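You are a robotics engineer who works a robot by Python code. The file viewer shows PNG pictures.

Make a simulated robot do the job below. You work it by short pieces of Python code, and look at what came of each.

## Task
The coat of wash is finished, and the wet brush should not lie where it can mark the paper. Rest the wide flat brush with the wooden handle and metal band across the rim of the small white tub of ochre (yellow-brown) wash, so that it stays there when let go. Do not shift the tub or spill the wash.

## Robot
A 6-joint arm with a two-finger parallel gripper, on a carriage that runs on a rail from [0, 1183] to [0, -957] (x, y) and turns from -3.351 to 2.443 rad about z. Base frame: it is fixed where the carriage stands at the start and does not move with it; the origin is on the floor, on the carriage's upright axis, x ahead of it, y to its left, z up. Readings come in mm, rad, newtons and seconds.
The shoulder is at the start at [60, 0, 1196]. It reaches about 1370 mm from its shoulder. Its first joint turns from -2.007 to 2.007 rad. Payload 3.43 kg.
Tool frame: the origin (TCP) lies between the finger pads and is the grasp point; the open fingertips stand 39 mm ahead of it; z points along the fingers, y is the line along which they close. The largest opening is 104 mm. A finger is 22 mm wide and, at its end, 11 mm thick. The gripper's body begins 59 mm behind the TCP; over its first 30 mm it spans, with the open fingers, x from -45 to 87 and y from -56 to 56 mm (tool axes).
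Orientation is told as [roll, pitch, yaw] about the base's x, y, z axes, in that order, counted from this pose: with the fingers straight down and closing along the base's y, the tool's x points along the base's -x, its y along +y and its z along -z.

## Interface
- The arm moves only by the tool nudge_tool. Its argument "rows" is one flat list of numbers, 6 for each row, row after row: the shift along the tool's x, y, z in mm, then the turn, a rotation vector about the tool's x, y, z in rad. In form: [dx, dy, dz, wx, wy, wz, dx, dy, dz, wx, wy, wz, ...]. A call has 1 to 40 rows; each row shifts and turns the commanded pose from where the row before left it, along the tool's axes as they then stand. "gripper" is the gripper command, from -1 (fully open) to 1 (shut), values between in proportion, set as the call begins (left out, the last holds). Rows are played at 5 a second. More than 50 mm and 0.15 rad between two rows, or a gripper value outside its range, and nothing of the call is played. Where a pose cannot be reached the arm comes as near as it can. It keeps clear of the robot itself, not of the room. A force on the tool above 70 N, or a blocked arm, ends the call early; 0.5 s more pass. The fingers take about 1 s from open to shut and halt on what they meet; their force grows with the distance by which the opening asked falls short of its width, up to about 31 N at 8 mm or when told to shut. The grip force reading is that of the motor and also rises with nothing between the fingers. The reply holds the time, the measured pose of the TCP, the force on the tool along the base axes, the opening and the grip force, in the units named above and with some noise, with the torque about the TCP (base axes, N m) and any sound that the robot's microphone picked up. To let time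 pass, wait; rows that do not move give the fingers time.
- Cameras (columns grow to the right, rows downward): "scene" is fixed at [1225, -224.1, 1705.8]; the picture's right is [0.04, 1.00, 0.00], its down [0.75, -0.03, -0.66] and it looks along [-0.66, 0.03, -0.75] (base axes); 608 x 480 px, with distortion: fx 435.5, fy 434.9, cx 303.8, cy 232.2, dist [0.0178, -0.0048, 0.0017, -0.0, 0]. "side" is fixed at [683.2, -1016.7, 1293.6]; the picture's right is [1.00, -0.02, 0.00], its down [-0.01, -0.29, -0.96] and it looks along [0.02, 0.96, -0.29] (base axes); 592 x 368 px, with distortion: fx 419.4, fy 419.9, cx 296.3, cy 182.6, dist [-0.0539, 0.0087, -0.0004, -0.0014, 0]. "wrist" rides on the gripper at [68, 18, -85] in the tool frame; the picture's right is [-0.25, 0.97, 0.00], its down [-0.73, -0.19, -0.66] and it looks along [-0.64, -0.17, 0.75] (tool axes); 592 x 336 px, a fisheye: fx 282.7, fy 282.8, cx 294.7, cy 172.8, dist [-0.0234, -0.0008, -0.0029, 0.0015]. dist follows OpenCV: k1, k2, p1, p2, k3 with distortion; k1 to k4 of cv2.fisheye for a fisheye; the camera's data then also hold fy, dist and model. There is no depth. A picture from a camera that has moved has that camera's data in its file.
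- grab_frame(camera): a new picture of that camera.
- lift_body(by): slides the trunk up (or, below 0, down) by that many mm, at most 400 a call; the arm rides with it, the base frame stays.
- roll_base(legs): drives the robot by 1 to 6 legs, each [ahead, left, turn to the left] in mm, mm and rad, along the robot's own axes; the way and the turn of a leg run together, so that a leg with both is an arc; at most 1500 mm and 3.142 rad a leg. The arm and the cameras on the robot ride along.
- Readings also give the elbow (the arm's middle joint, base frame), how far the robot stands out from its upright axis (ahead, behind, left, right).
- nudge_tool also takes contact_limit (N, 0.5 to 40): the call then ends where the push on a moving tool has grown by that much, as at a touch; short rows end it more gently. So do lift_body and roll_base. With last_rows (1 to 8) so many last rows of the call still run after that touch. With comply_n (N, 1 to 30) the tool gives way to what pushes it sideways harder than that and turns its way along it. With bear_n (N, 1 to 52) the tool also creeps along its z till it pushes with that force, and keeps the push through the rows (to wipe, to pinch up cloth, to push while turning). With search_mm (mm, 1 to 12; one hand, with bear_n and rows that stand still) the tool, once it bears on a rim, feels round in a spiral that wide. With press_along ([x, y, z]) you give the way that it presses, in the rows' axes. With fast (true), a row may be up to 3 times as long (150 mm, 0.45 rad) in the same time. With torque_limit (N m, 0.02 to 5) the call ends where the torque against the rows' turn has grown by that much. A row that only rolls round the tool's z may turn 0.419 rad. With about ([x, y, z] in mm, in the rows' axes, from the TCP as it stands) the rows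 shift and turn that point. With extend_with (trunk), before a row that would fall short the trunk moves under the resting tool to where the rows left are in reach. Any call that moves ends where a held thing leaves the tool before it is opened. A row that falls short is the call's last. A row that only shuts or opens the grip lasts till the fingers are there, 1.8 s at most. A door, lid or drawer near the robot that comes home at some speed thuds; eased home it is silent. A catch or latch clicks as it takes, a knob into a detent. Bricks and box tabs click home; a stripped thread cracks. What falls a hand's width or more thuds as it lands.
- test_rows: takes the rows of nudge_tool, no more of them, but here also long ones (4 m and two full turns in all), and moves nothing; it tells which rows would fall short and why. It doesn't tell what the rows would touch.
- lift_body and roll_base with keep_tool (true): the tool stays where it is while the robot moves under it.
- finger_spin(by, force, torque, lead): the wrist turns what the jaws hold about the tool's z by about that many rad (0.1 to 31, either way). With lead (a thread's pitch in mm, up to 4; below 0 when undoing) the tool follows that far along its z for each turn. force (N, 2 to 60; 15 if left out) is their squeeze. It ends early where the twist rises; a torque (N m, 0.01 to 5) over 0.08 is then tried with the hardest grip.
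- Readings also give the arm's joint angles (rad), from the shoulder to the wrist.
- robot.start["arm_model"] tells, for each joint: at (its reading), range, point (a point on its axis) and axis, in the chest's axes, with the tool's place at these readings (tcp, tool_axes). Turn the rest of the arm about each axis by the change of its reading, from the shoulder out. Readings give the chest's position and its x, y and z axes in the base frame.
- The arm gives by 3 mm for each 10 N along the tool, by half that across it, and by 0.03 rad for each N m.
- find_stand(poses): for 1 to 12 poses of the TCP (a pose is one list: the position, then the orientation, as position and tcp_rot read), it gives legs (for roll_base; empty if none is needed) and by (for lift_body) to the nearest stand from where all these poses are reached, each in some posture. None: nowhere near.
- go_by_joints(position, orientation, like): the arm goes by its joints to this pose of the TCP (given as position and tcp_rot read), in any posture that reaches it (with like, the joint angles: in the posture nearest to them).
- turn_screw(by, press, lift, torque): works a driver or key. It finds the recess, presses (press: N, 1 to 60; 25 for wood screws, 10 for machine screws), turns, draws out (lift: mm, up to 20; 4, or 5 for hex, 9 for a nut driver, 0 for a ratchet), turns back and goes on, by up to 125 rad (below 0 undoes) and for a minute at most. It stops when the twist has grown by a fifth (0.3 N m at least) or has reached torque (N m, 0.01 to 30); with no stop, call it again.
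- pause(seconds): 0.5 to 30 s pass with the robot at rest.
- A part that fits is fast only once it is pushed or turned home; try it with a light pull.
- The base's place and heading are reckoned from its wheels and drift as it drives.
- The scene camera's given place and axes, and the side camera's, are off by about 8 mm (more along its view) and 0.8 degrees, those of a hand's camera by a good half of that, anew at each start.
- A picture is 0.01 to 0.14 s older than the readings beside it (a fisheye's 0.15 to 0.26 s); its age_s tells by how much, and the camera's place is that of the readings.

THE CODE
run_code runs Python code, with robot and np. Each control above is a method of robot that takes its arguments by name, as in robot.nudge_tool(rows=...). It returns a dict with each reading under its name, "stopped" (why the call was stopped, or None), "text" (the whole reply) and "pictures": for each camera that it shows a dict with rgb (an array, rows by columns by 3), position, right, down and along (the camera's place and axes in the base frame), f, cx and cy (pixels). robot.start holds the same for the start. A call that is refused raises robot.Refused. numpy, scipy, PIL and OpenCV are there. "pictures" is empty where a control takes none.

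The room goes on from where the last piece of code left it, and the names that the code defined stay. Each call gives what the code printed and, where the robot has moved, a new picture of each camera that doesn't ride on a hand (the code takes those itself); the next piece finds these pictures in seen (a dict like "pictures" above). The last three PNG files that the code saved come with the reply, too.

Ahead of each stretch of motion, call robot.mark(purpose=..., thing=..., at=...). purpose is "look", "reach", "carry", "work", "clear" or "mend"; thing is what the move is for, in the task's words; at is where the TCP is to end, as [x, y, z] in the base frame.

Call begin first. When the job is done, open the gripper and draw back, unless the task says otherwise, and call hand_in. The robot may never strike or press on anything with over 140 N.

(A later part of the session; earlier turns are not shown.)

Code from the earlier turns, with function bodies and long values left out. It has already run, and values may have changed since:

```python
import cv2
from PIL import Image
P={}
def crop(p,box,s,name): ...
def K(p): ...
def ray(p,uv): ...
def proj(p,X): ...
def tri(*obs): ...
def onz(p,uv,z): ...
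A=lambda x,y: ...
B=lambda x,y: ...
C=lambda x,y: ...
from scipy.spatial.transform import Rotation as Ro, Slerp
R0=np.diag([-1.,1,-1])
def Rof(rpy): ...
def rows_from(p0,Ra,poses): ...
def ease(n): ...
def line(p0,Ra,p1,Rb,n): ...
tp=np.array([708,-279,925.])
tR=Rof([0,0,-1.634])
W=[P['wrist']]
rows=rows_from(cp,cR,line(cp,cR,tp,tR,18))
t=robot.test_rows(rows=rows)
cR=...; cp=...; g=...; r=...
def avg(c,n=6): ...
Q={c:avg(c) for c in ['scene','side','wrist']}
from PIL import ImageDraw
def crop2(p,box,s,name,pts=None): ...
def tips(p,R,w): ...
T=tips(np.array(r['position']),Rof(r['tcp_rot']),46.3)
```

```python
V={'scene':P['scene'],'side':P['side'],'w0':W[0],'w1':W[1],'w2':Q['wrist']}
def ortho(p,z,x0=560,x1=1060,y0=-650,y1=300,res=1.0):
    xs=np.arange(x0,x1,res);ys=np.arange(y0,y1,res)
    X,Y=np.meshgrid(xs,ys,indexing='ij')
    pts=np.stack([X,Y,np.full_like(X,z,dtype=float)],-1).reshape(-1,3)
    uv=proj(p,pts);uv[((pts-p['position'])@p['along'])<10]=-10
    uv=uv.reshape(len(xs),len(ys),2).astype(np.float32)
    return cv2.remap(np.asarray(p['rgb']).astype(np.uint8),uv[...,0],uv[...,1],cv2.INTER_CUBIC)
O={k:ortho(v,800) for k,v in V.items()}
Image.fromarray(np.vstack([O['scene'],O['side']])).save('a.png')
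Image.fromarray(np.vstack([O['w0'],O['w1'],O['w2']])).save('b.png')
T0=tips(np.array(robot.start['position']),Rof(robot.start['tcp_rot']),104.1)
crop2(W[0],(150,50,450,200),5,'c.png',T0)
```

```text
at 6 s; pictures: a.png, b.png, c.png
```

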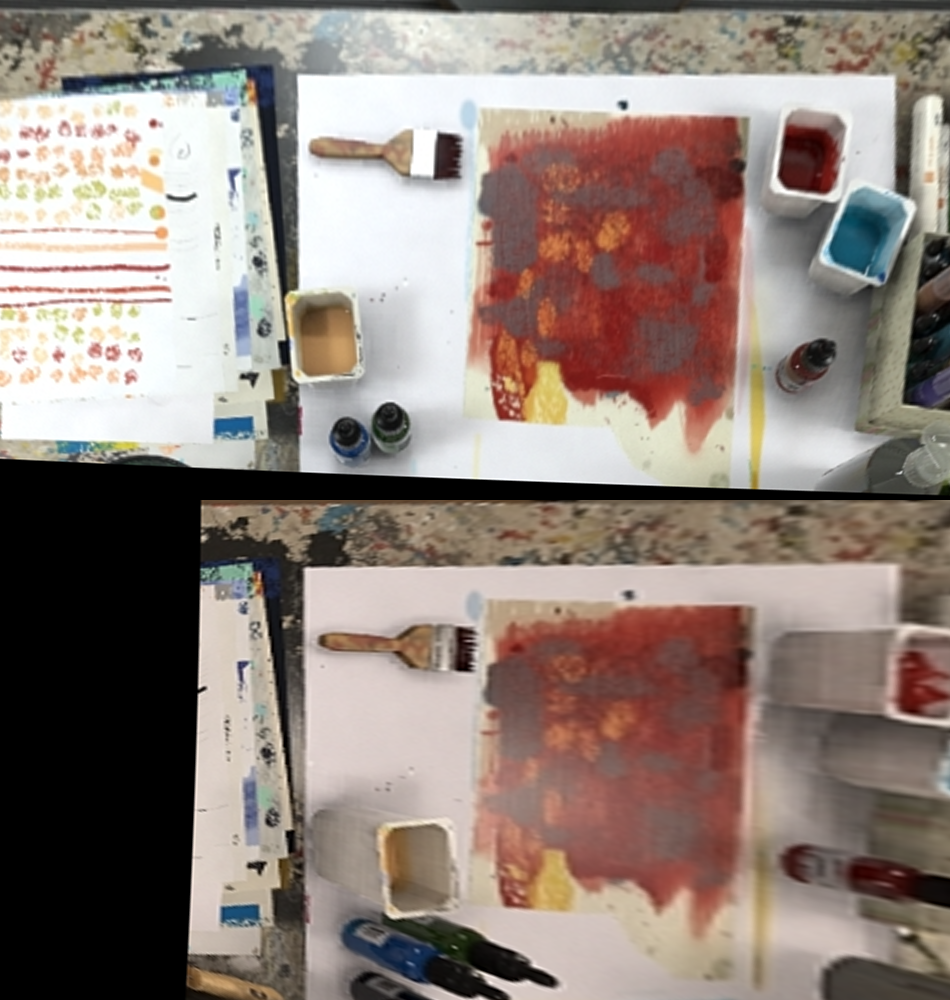

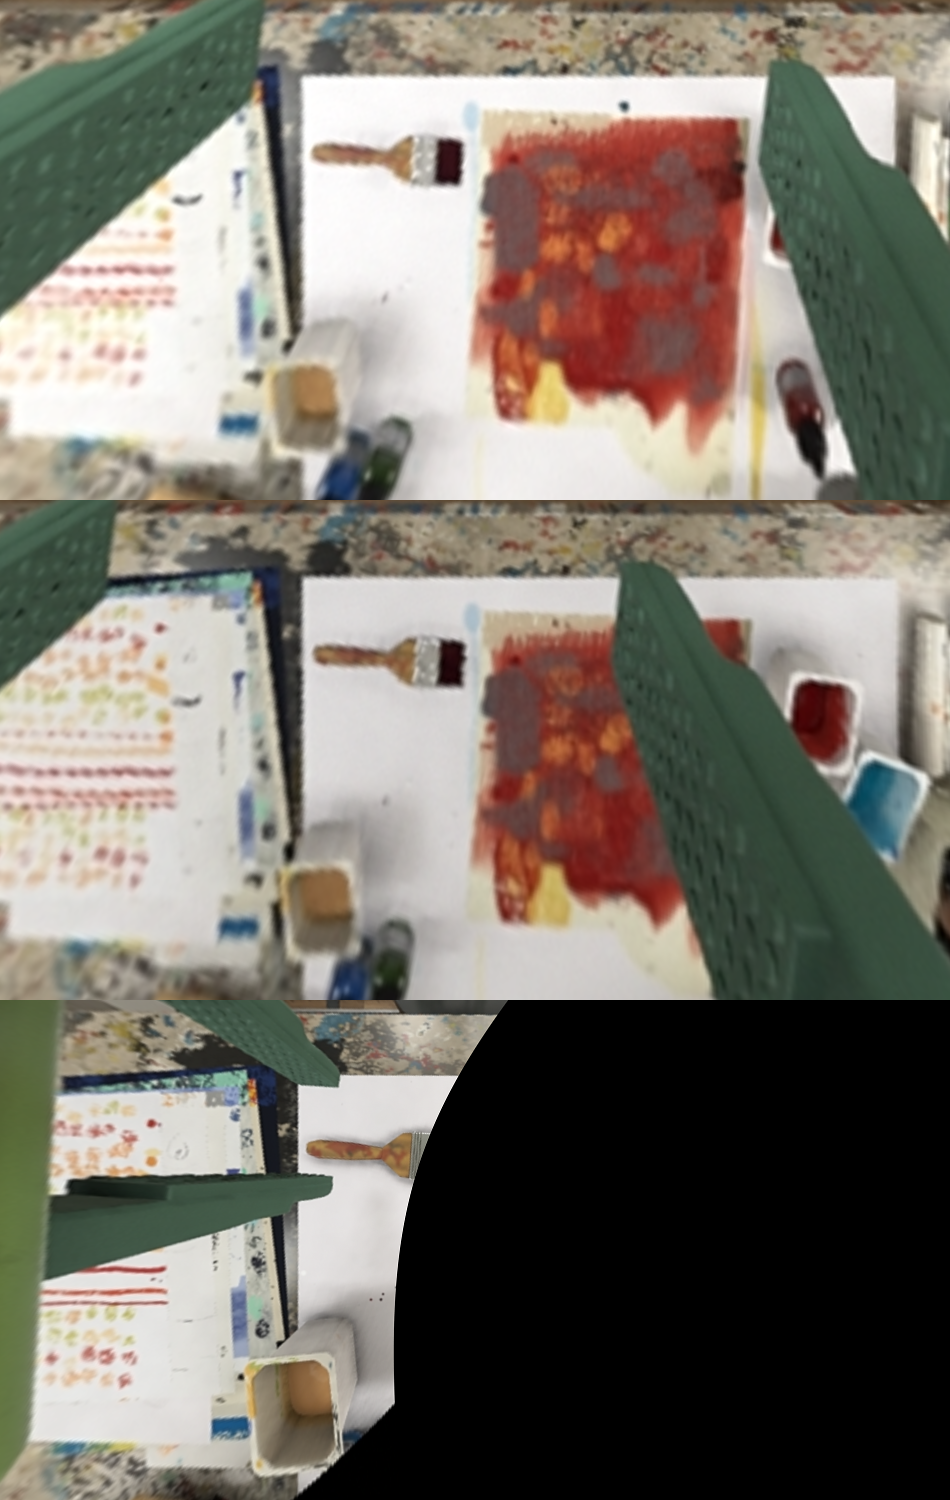

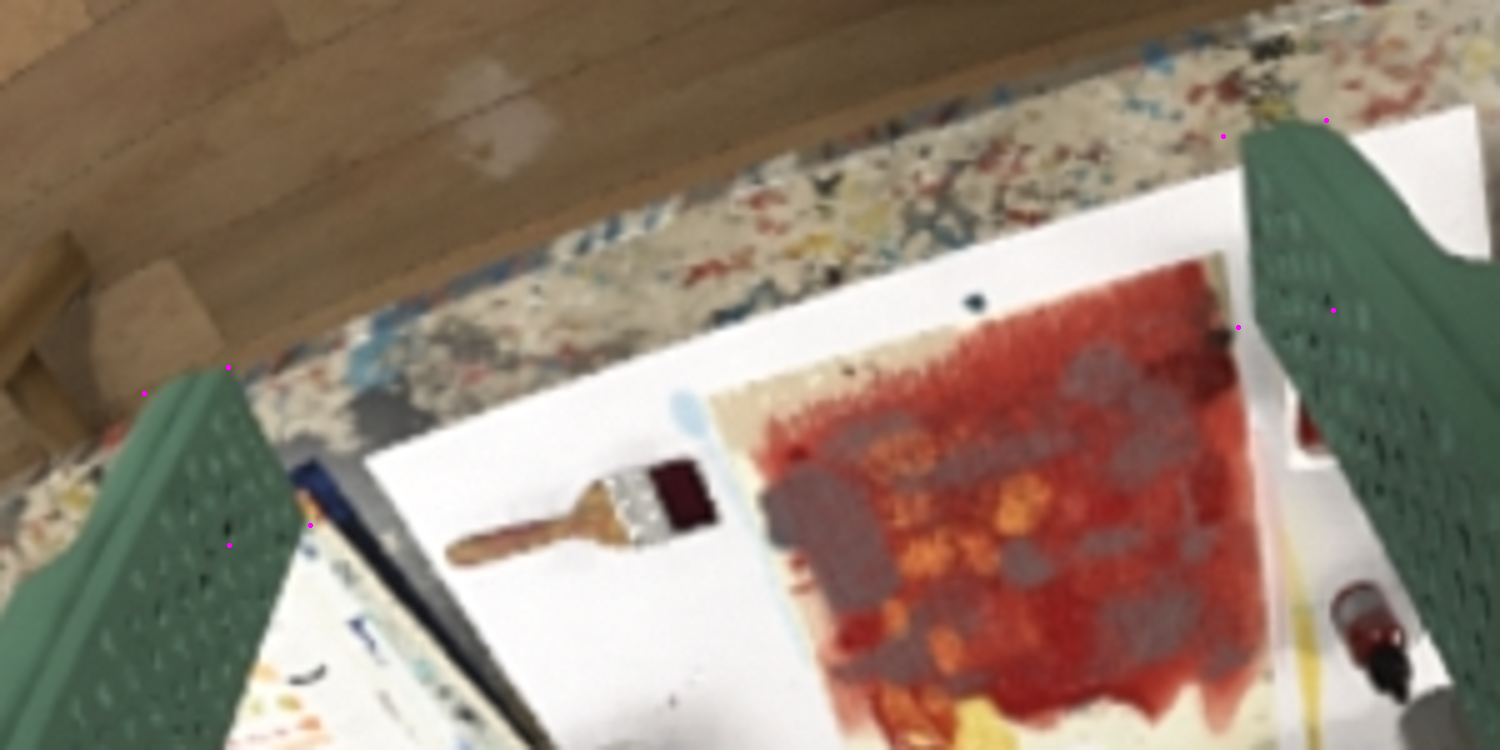

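```python
from scipy.optimize import least_squares
def gray(o,s=1.5): return cv2.GaussianBlur(o.astype(np.float32),(0,0),s)
G={k:gray(o,1.5 if k not in('w0','w1') else 0.8) for k,o in O.items()}
tracks=[]
h=18;sr=16
for i in range(36,465,22):
  for j in range(36,915,22):
    t=G['scene'][i-h:i+h+1,j-h:j+h+1]
    gg=t.mean(2);gy,gx=np.gradient(gg);ev=np.linalg.eigvalsh([[np.mean(gx*gx),np.mean(gx*gy)],[np.mean(gx*gy),np.mean(gy*gy)]])
    if ev[0]<4: continue
    ob={'scene':proj(V['scene'],[560+i,-650+j,800])[0]}
    for k in ['side','w0','w1','w2']:
        w=G[k][i-h-sr:i+h+sr+1,j-h-sr:j+h+sr+1]
        m=cv2.matchTemplate(w,t,cv2.TM_CCOEFF_NORMED);a,b=np.unravel_index(m.argmax(),m.shape)
        if m.max()<0.88 or a in(0,2*sr) or b in(0,2*sr): continue
        da=.5*(m[a-1,b]-m[a+1,b])/(m[a-1,b]-2*m[a,b]+m[a+1,b]);db=.5*(m[a,b-1]-m[a,b+1])/(m[a,b-1]-2*m[a,b]+m[a,b+1])
        ob[k]=proj(V[k],[560+i+a+da-sr,-650+j+b+db-sr,800])[0]
    if len(ob)>=3: tracks.append(([560+i,-650+j,800.],ob))
print(len(tracks),{k:sum(k in t[1] for t in tracks) for k in V})
def adj(p,d):
    M=np.stack([p['right'],p['down'],p['along']],1);q=dict(p)
    q['position']=p['position']+M@d[:3];N=M@Ro.from_rotvec(d[3:]).as_matrix()
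    q['right'],q['down'],q['along']=N.T;return q
pose0=(np.array(robot.start['position']),Rof(robot.start['tcp_rot']))
pose2=(np.array(r['position']),Rof(r['tcp_rot']))
wt=dict(W[0]);wt.update(position=pose2[1].T@(Q['wrist']['position']-pose2[0]),right=pose2[1].T@Q['wrist']['right'],down=pose2[1].T@Q['wrist']['down'],along=pose2[1].T@Q['wrist']['along'])
print(wt['position'])
def cams(x): return {k:adj(V[k],x[0:6] if k=='scene' else x[6:12] if k=='side' else x[12:18]) for k in V}
def res(x):
    c=cams(x);zt,tz,hw=x[18:21];X=x[21:].reshape(-1,3);out=[]
    for k in V:
        idx=[n for n,t in enumerate(tracks) if k in t[1]]
        out.append(((proj(c[k],X[idx])-np.array([tracks[n][1][k] for n in idx]))/(0.3 if k!='w2' else 0.6)).ravel())
    flat=[n for n,t in enumerate(tracks) if t[0][1]>-345 or t[0][0]<605]
    out.append((X[flat,2]-zt)/0.7)
    out.append(x[:18]/np.array(([6,6,10]+[.01]*3)*2+[3,3,5]+[.006]*3))
    w=adj(wt,x[12:18])
    o0=np.array([[228,366],[303,522],[1241,136],[1255,322]])/5+[150,50]-.5
    out.append(((proj(w,[[hw,-52,39],[-hw,-52,39],[hw,52,39],[-hw,52,39]])-o0)/1.5).ravel())
    o2=np.array([[207,479],[265,612],[616,383]])/4+[190,0]-.5
    out.append(((proj(w,[[hw,-23.15,tz],[-hw,-23.15,tz],[hw,23.15,tz]])-o2)/1.5).ravel())
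    f=lambda v:pose2[0]+pose2[1]@np.array(v)
    out.append(((proj(c['side'],[f([-hw,-23.15,tz]),f([-hw,23.15,tz])])-(np.array([[187,311],[337,315]])/6+[255,215]-.5))/0.6).ravel())
    out.append(((proj(c['scene'],[f([0,32,tz])])-(np.array([[322,350]])/6+[215,255]-.5))/0.8).ravel())
    out.append([(hw-11)/0.5])
    return np.concatenate(out)
x0=np.concatenate([np.zeros(18),[800,35,11],np.array([t[0] for t in tracks]).ravel()])
sol=least_squares(res,x0,loss='soft_l1',x_scale=np.concatenate([np.tile([1,1,1,.001,.001,.001],3),np.ones(len(x0)-18)]),max_nfev=40)
xs=sol.x;np.set_printoptions(suppress=True,precision=4)
print(xs[:18].reshape(3,6),xs[18:21],np.median(np.abs(sol.fun)),sol.fun[-21:])
```

```text
264 {'scene': 264, 'side': 191, 'w0': 213, 'w1': 233, 'w2': 86}
[ 68.41070341  15.8986014  -84.94757285]
[[ 0.9019 -1.3672 15.8531 -0.0012 -0.0022 -0.0054]
 [ 8.0098 -0.8675 -0.3683 -0.0031 -0.0021 -0.0003]
 [ 0.0014  0.6917  1.5361  0.0044 -0.0048 -0.01  ]] [800.3258  28.504   10.7411] 0.22243834694734232 [ 2.5312 -0.5684  3.1185 -0.3467  1.7524  0.2367  1.5211  0.6104  3.3374
 -0.6068  3.3821  1.1297  1.5371  0.696   2.0302  0.3277  0.0477  0.0955
 -0.7399  0.53   -0.5178]
at 6 s; pictures: none, as the robot has not moved
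```

```python
gs=[robot.grab_frame(camera='wrist') for _ in range(4)]
print(gs[0]['text'])
for g in gs: print(g.get('position'),g.get('tcp_rot'),g['pictures']['wrist']['position'])
print(W[2]['position'])
print(wt['right'],wt['down'],wt['along'])
print([pose0[1].T@W[0][k] for k in ['right','down','along']],pose0[1].T@(W[0]['position']-pose0[0]))
```

```text
taken
None None [ 728.9 -211.7 1010.3]
None None [ 728.9 -211.7 1010.3]
None None [ 728.9 -211.7 1010.3]
None None [ 728.9 -211.7 1010.3]
[ 728.9 -211.7 1010.3]
[-0.254   0.9673 -0.0009] [-0.7302 -0.1923 -0.6557] [-0.6343 -0.1659  0.755 ]
[array([-0.2523,  0.9676, -0.0004]), array([-0.7295, -0.1905, -0.6569]), array([-0.6357, -0.1655,  0.754 ])] [ 68.3982  17.4233 -85.0941]
at 6 s; pictures: none, as the robot has not moved
```

```python
camT=np.array([68.3,17.8,-85.0])
wt['position']=camT
pose2=(Q['wrist']['position']-pose2[1]@camT,pose2[1]);print(pose2[0])
sol=least_squares(res,xs,loss='soft_l1',x_scale=np.concatenate([np.tile([1,1,1,.001,.001,.001],3),np.ones(len(x0)-18)]),max_nfev=40)
xs=sol.x
print(xs[:18].reshape(3,6),xs[18:21],np.median(np.abs(sol.fun)),sol.fun[-21:])
c=cams(xs)
sc=adj(Q['scene'],xs[:6]);sd=adj(Q['side'],xs[6:12]);w2=c['w2']
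A=lambda x,y:(sc,(215+x/6-.5,255+y/6-.5))
B=lambda x,y:(sd,(255+x/6-.5,215+y/6-.5))
C=lambda x,y:(w2,(190+x/4-.5,y/4-.5))
F={'hend':[A(183,402),B(265,645),C(518,520)],
'neck':[A(372,402),B(273,514),C(438,196)],
'ferrL':[A(449,353),B(213,463),C(279,87)],
'ferrR':[A(444,459),B(337,465),C(520,30)],
'dot':[A(339,783),B(692,542),C(1126,108)],
'dotb':[A(367,782),B(688,525),C(1121,64)],
'tip':[A(576,412),B(280,402)],
'tubblue':[A(288,773),B(752,436),C(1338,248)],
'tuborange':[A(113,1012),B(1027,515),C(1518,434)],
}
for k,v in F.items(): print(k,tri(*v))
o1=ortho(w2,809,660,760,-360,-170,0.2);o2=ortho(sc,809,660,760,-360,-170,0.2);o3=ortho(sd,809,660,760,-360,-170,0.2)
Image.fromarray(np.vstack([o1,o2,o3])).save('a.png')
Image.fromarray(np.hstack([ortho(k,851,840,980,-380,-260,0.25) for k in (w2,sc,sd)])).save('b.png')
crop2(Q['side'],(280,275,325,330),16,'c.png')
```

```text
[ 706.8091 -278.6713  925.2496]
[[ 1.1168 -1.3611 16.7432 -0.001  -0.0024 -0.0058]
 [ 7.7743 -0.4727  0.1371 -0.0029 -0.0024 -0.0004]
 [-0.6799  0.801   1.7519  0.0051 -0.0041 -0.0102]] [800.2692  28.7943  10.7189] 0.21697086464153398 [ 1.0522 -0.1953  1.666  -0.0738  0.1085  0.4647 -0.0176  0.8267  1.6231
 -0.4235  1.7299  1.1872 -0.4195  0.8331  0.7872  0.3895 -1.187   0.166
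 -0.6252 -0.1763 -0.5622]
hend (array([ 706.4, -338.8,  805.9]), [0.2, 0.2, 0.1])
neck (array([ 710.7, -266.5,  807.3]), [1.1, 0.5, 0.9])
ferrL (array([ 690.8, -237. ,  809. ]), [0.7, 0.6, 1.1])
ferrR (array([ 734.6, -239.6,  808.8]), [0.6, 0.5, 0.5])
dot (array([ 854.1, -277.2,  801. ]), [0.4, 0.4, 0.4])
dotb (array([ 854.1, -267.5,  801.2]), [0.4, 0.3, 0.2])
tip (array([ 715.1, -188.8,  804.8]), [0.3, 0.3])
tubblue (array([ 870.1, -290.9,  851.4]), [0.3, 1.9, 1.9])
tuborange (array([ 944. , -342.5,  852. ]), [0.8, 0.8, 0.1])
at 6 s; pictures: a.png, b.png, c.png
```

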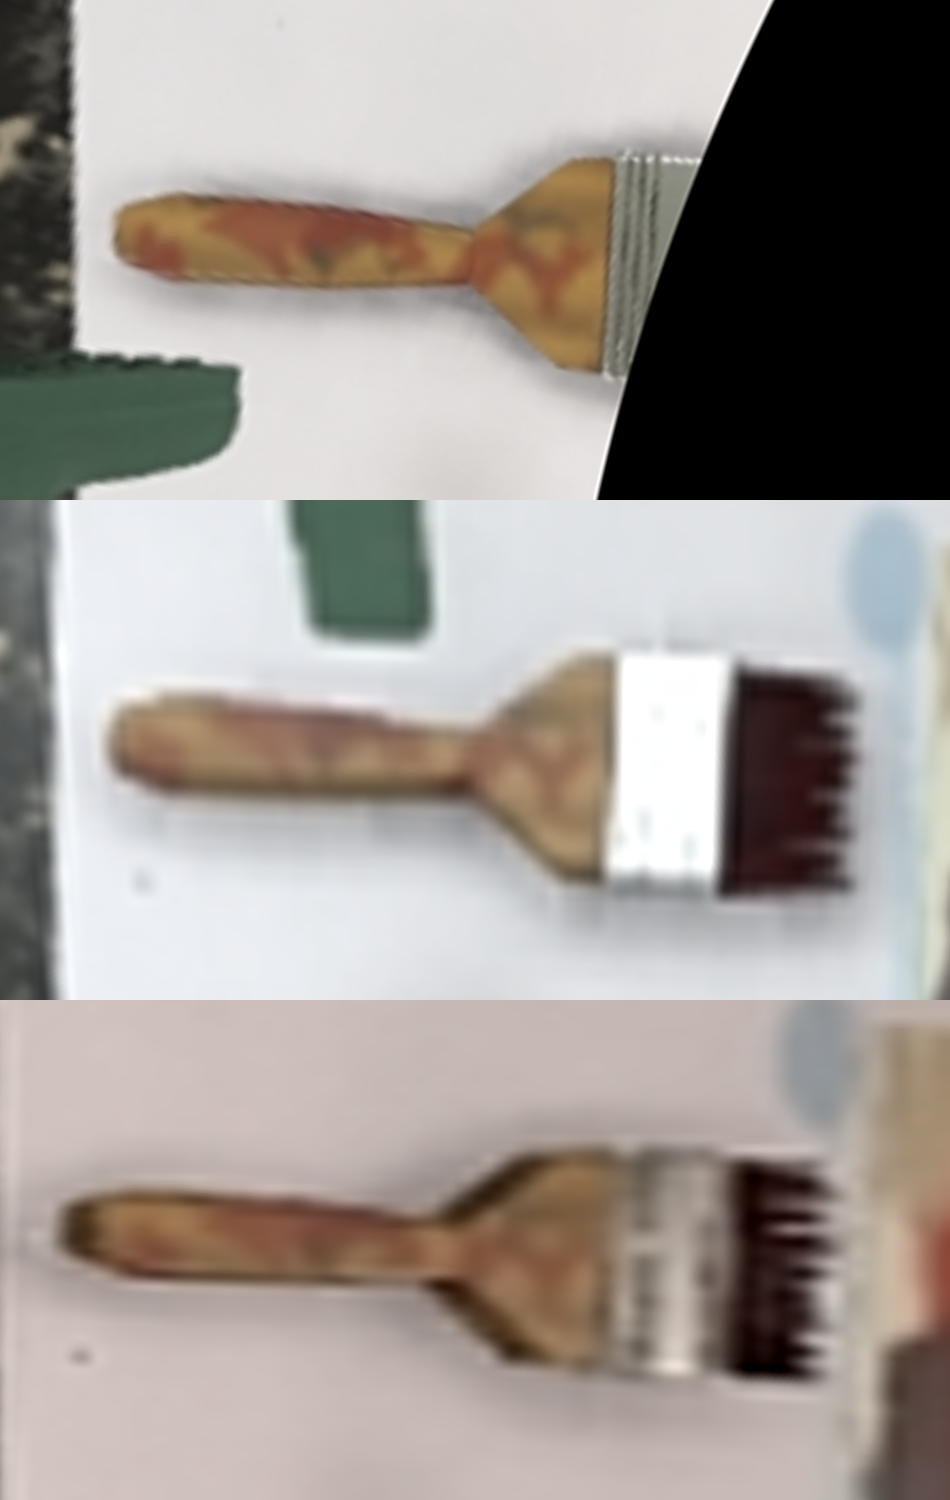

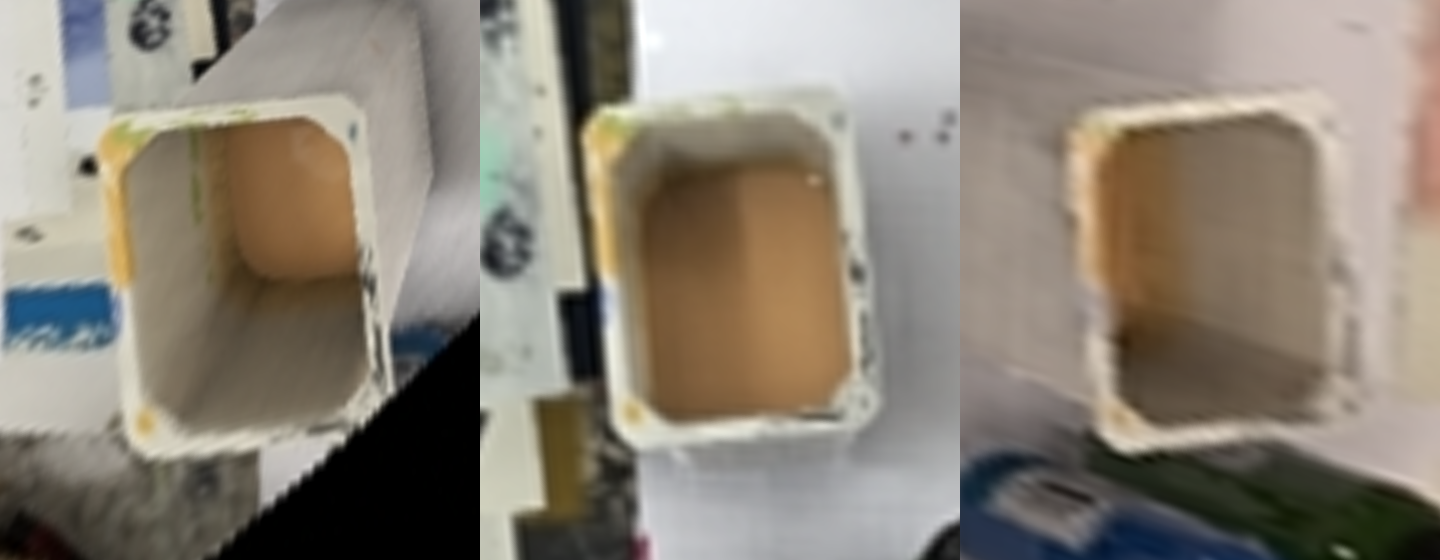

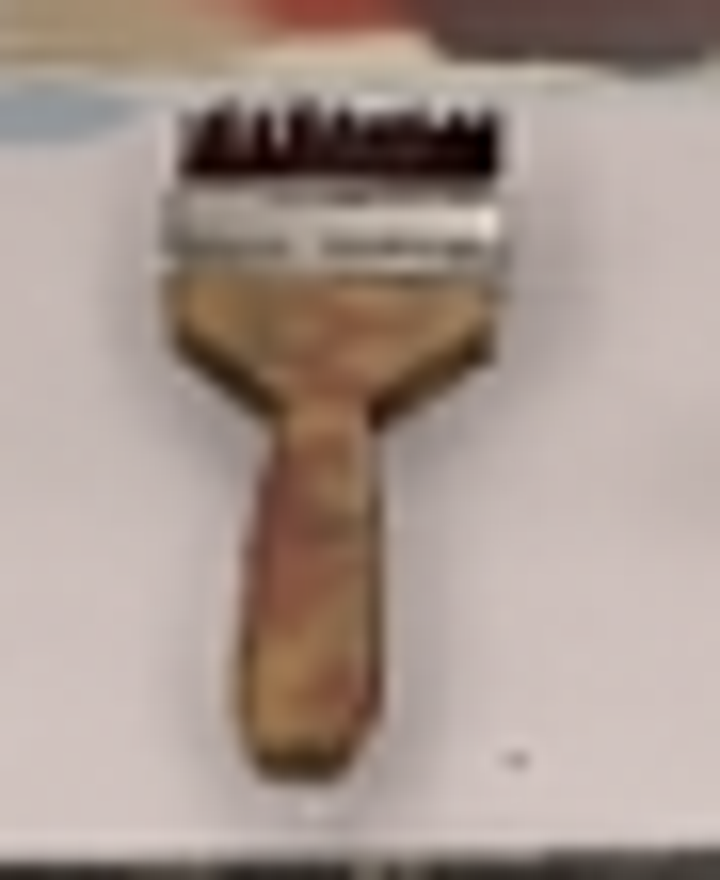

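```python
def go(poses,**kw):
    global cp,cR,r
    r=robot.nudge_tool(rows=rows_from(cp,cR,poses),**kw);print(r['text'])
    cp,cR=np.array(poses[-1][0],float),poses[-1][1]
    return r
def look():
    global Q,sc,sd,wc
    Q={c:avg(c) for c in ['scene','side','wrist']}
    sc=adj(Q['scene'],xs[:6]);sd=adj(Q['side'],xs[6:12]);wc=adj(Q['wrist'],xs[12:18])
    Mw=np.stack([Q['wrist'][k] for k in('right','down','along')],1);Mt=np.stack([wt[k] for k in('right','down','along')],1)
    R=Ro.from_matrix(Mw@Mt.T).as_matrix();p=Q['wrist']['position']-R@camT
    print('tcp by camera',p.round(1),Ro.from_matrix(R@R0).as_euler('xyz'))
    return p,R
Q2=Q
cp=pose2[0].copy()   # keep the commanded pose in the cameras' frame
robot.mark(purpose="reach",thing="wide flat brush",at=[709,-304.4,828])
go(line(cp,cR,[709.1,-304.4,843],cR,6),gripper=0.47)
pose3=look()
crop2(Q['wrist'],(150,0,450,300),4,'c.png')
crop2(sd,(270,230,335,330),10,'b.png')
```

```text
time_s: 7.3
position: [708.1, -302.9, 842.4]
tcp_rot: [-0.001, -0.001, -1.633]
force: [0.2, -0.6, -0.9]
wrist_torque: [0.02, -0.01, 0.01]
grip_width: 27.3
grip_force: 0.0
joint angles: [0.232, 1.021, 0.0, 2.103, 0.129, 0.017, 1.272]
elbow: [658.3, -290.6, 1514.2]
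joints allow a turn about the tool's z of: [3.316, -5.76]
trunk travel left (down, up): [-811.0, 179.0]
robot x, y, heading: [0.4, -148.5, 0.002]
stands out: [779.0, 275.0, 1562.0, 1038.0]
chest position: [1.0, -148.1, 1195.9]
chest axes: [[1.0, 0.0, -0.0001], [0.0, 1.0, 0.0], [0.0001, 0.0, 1.0]]
tcp by camera [ 709.  -304.8  843.3] [-0.0005  0.0004 -1.6322]
at 7 s; pictures: scene, side, c.png, b.png
```

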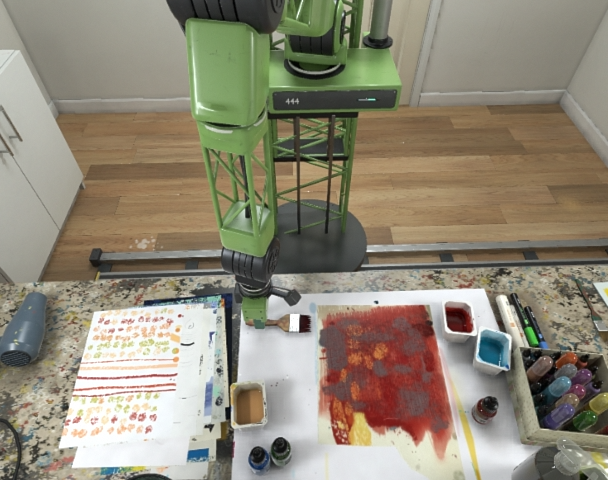

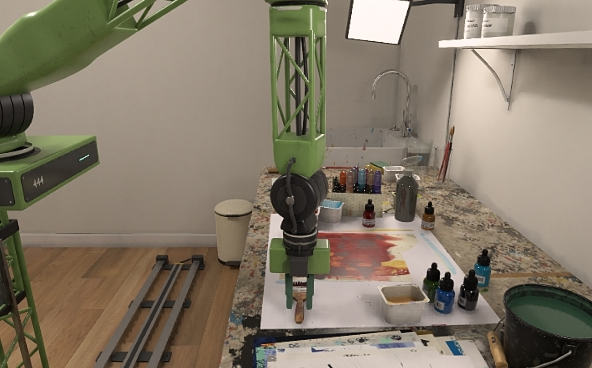

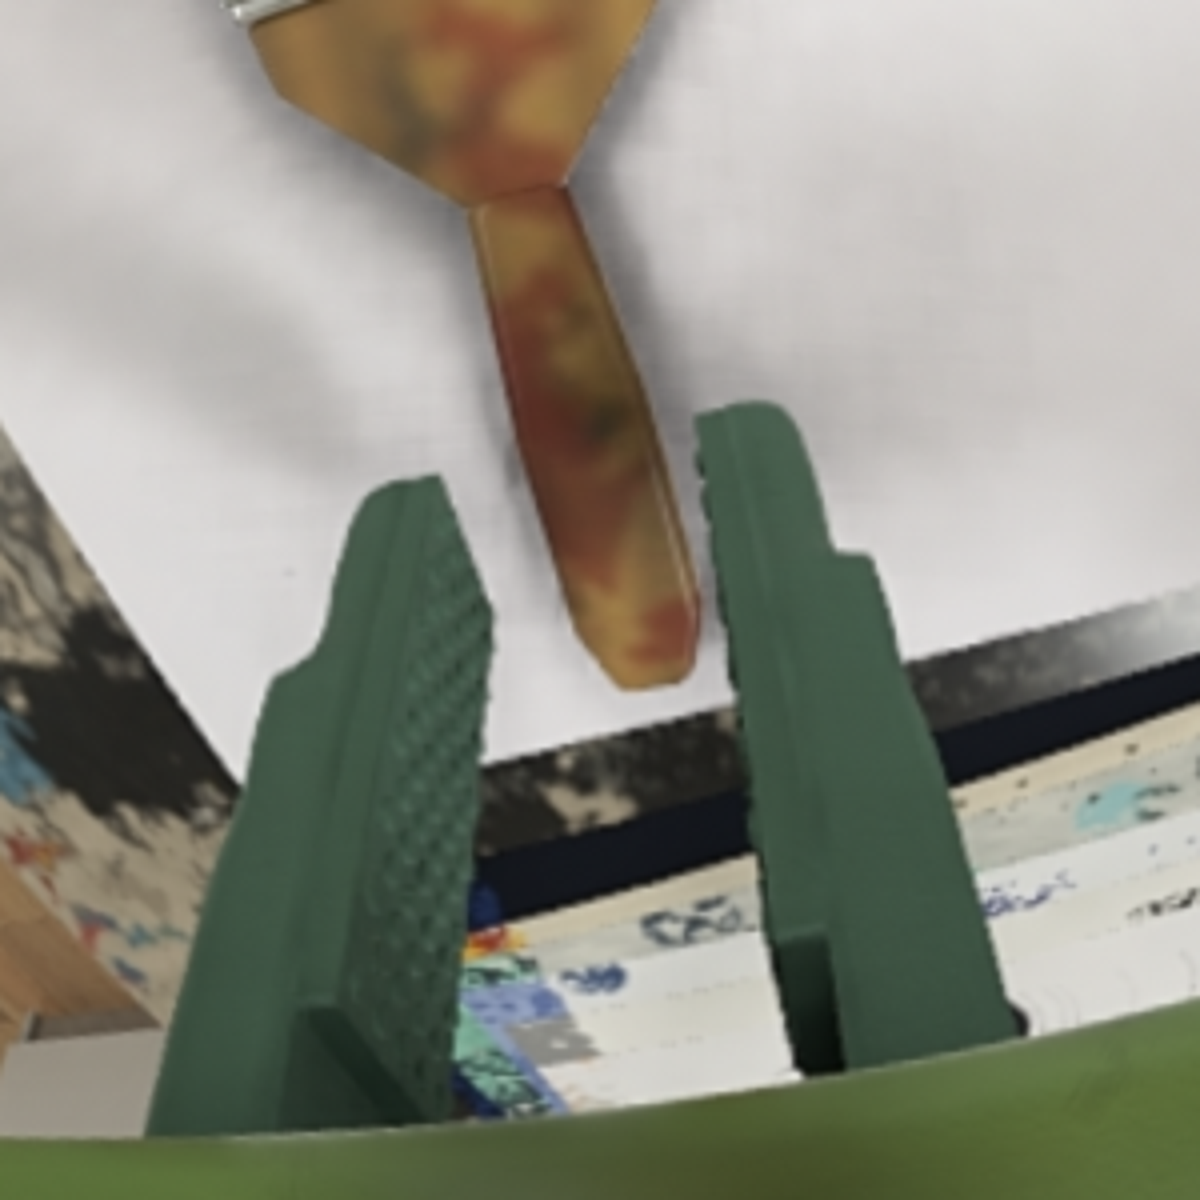

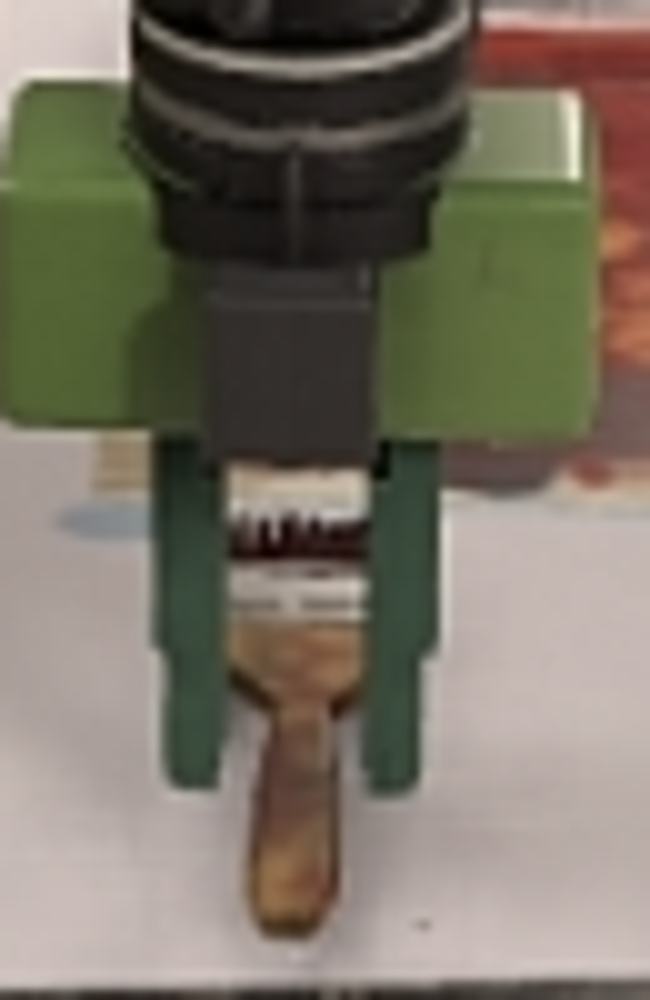

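```python
w3=wc
wT=adj(wt,xs[12:18])
def onx(p,uv,x):
    o,d=ray(p,uv);return (o+d*(x-o[0])/d[0]).round(1)
print('104',[onx(wT,np.array(u)/5+[150,50]-.5,x) for u,x in [((228,366),10.8),((303,522),-10.8),((1241,136),10.8),((1255,322),-10.8)]])
print('46',[onx(wT,np.array(u)/4+[190,0]-.5,x) for u,x in [((207,479),10.8),((265,612),-10.8),((616,383),10.8)]])
print('27',[onx(wT,np.array(u)/4+[150,0]-.5,x) for u,x in [((440,474),10.8),((493,612),-10.8),((695,414),10.8)]])
# side camera, in tool frame
st=dict(sd);st['position']=pose3[1].T@(sd['position']-pose3[0])
for k in('right','down','along'): st[k]=pose3[1].T@sd[k]
print('side',[onx(st,np.array(u)/10+[270,230]-.5,-10.8) for u in [(218,791),(365,796)]])
D=lambda x,y:(w3,(150+x/4-.5,y/4-.5))
for k,v in {'neckL':[C(408,203),D(469,209)],'neckR':[C(468,190),D(567,183)],'ferrL':[C(279,87),D(247,25)],'green':[C(487,337),D(603,423)],'endL':[C(497,521),D(620,688)],'speck':[C(270,441),D(290,572)]}.items(): print(k,tri(*v))
Image.fromarray(np.vstack([ortho(k,807,670,750,-360,-220,0.15) for k in (w2,w3)])).save('a.png')
```

```text
104 [array([ 10.8, -53. ,  39.1]), array([-10.8, -53.9,  39.7]), array([10.8, 52.1, 39.7]), array([-10.8,  52.4,  40.3])]
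46 [array([ 10.8, -24.3,  28.6]), array([-10.8, -24.9,  31. ]), array([10.8, 23.6, 29.8])]
27 [array([ 10.8, -14.9,  25.4]), array([-10.8, -15.5,  27.8]), array([10.8, 14.1, 26.1])]
side [array([-10.8, -15.7,  24. ]), array([-10.8,  12.9,  24.3])]
neckL (array([ 704.4, -270.2,  794.1]), [0.9, 0.9])
neckR (array([ 715.7, -273.1,  785.3]), [0.7, 0.7])
ferrL (array([ 689.7, -238.7,  798.7]), [0.6, 0.6])
green (array([ 713.1, -293.3,  815.5]), [0.7, 0.7])
endL (array([ 702.7, -335.8,  809.6]), [0.3, 0.3])
speck (array([ 660.7, -310.6,  796.2]), [1.1, 1.1])
at 7 s; pictures: a.png
```

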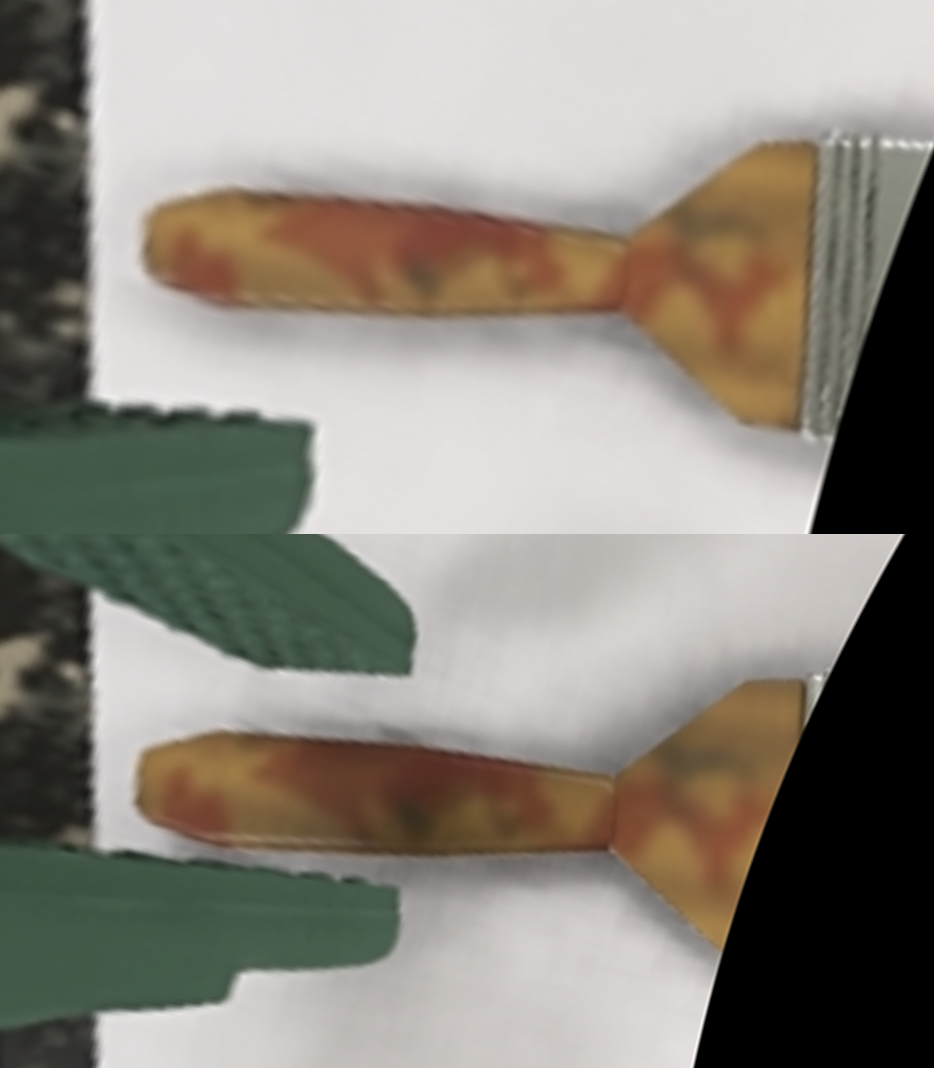

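```python
robot.mark(purpose="reach",thing="wide flat brush",at=[710,-304.4,825.5])
zs=[839,834.5,831,828.7,827.5,826.6,825.8,825.0]
go([([710.1,-304.4,z],cR) for z in zs],gripper=0.535,contact_limit=2.5)
pose4=look()
crop2(Q['wrist'],(150,0,450,300),4,'c.png')
crop2(sd,(270,230,335,330),10,'b.png')
```

```text
time_s: 9.5
position: [710.3, -303.0, 825.7]
tcp_rot: [-0.001, -0.001, -1.633]
force: [0.7, 0.0, 0.2]
wrist_torque: [-0.03, -0.02, 0.0]
grip_width: 24.2
grip_force: 0.0
joint angles: [0.232, 1.047, 0.0, 2.091, 0.155, 0.005, 1.246]
elbow: [662.7, -291.5, 1500.1]
joints allow a turn about the tool's z of: [4.363, -6.283]
trunk travel left (down, up): [-811.0, 179.0]
robot x, y, heading: [0.4, -148.5, 0.002]
stands out: [785.0, 275.0, 1562.0, 1038.0]
chest position: [0.9, -148.1, 1195.9]
chest axes: [[1.0, 0.0, 0.0], [0.0, 1.0, 0.0], [0.0, 0.0, 1.0]]
stopped in row 8: the force on the tool changed by as much as was asked; the commanded pose now lies on the row's line, as far along as the tool got
tcp by camera [ 711.  -302.9  826.7] [-0.0007  0.002  -1.6324]
at 10 s; pictures: scene, side, c.png, b.png
```

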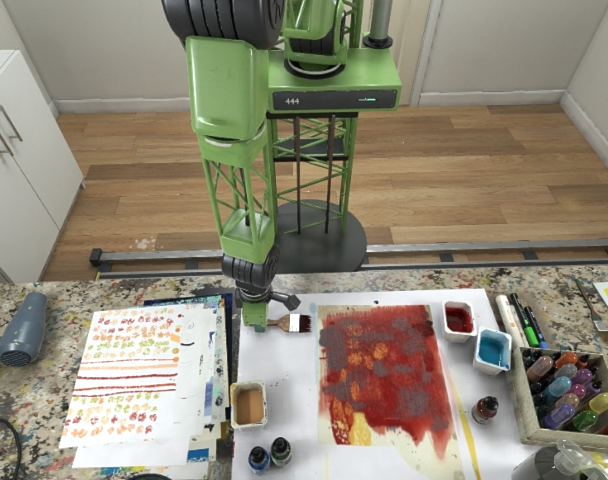

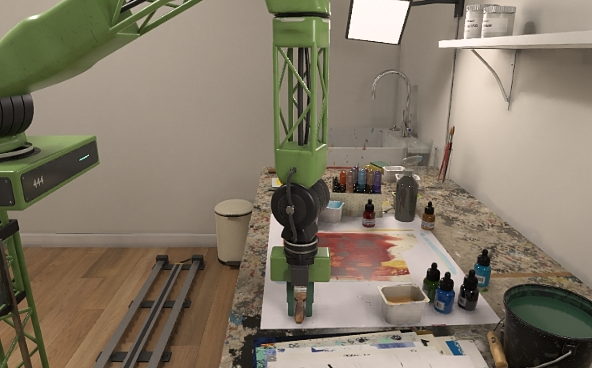

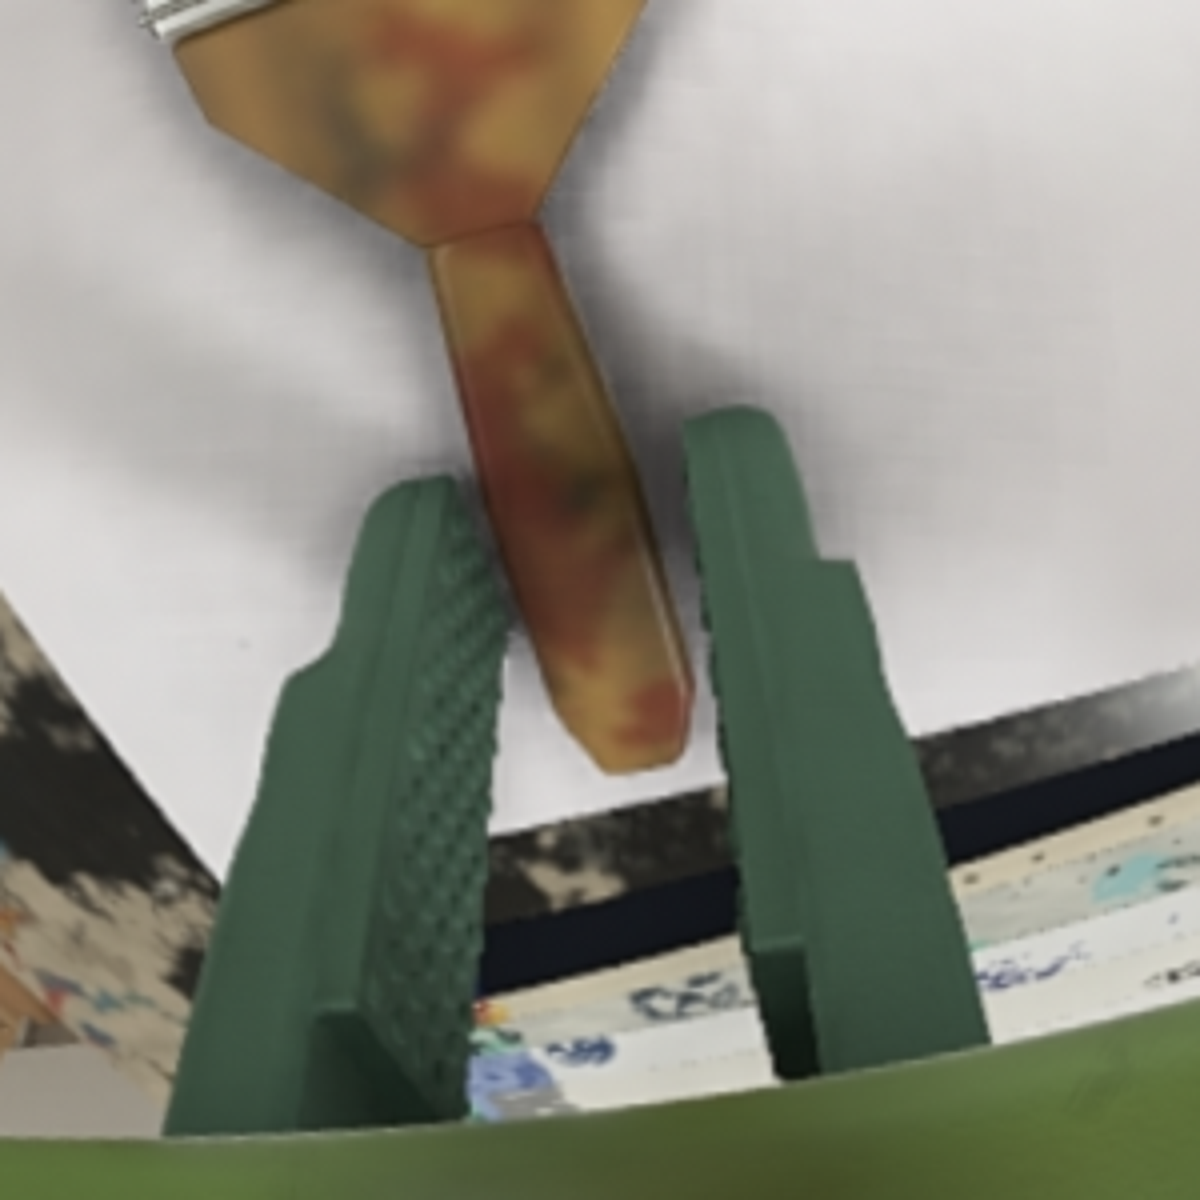

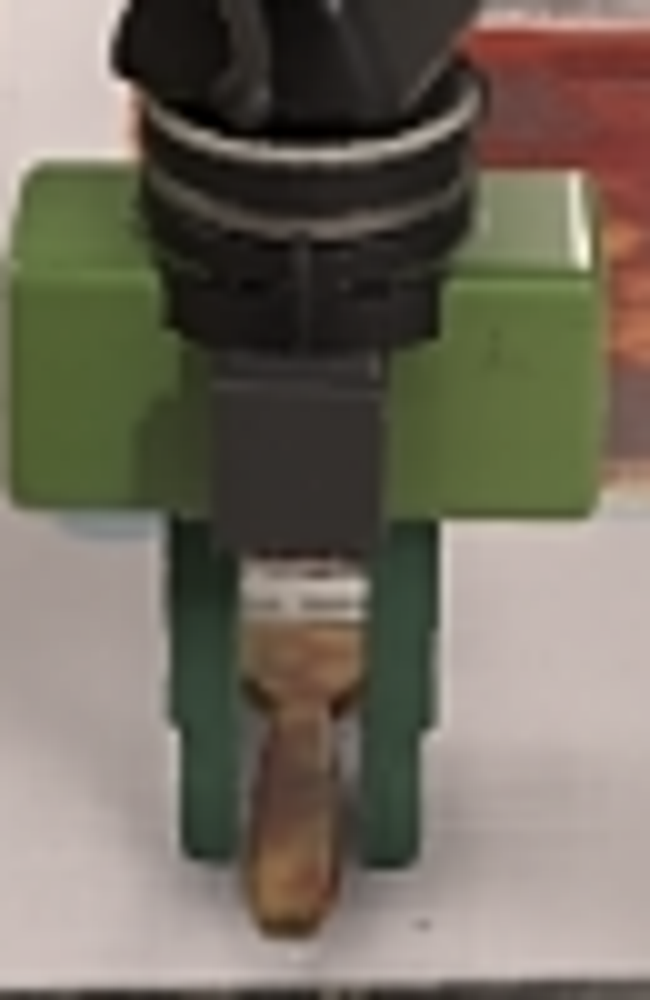

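```python
cp=np.array([710.3,-303.6,826.1])
robot.mark(purpose="reach",thing="wide flat brush",at=[710.3,-303.6,826.1])
r=robot.nudge_tool(rows=[0]*6,gripper=1);print(r['text'])
pose5=look();Q5=Q;w5=wc
crop2(Q['wrist'],(150,0,450,300),4,'c.png')
crop2(sd,(270,230,335,330),10,'b.png')
Image.fromarray(np.vstack([ortho(k,808,660,760,-360,-170,0.2) for k in (wc,sc)])).save('a.png')
```

```text
time_s: 10.3
position: [710.3, -302.5, 825.6]
tcp_rot: [0.0, -0.001, -1.634]
force: [-0.1, -0.1, 0.2]
mean force: [0.22, -0.09, 0.12]
wrist_torque: [0.01, -0.03, -0.01]
grip_width: 18.2
grip_force: 30.5
joint angles: [0.232, 1.047, 0.0, 2.091, 0.155, 0.003, 1.246]
elbow: [662.7, -291.6, 1501.0]
joints allow a turn about the tool's z of: [4.363, -6.283]
trunk travel left (down, up): [-811.0, 179.0]
robot x, y, heading: [0.4, -148.5, 0.002]
stands out: [785.0, 276.0, 1562.0, 1038.0]
chest position: [0.9, -148.1, 1195.9]
chest axes: [[1.0, 0.0, 0.0], [0.0, 1.0, 0.0], [0.0, 0.0, 1.0]]
tcp by camera [ 711.  -302.4  826.6] [-0.0005  0.0019 -1.6324]
at 10 s; pictures: scene, side, c.png, b.png, a.png
```

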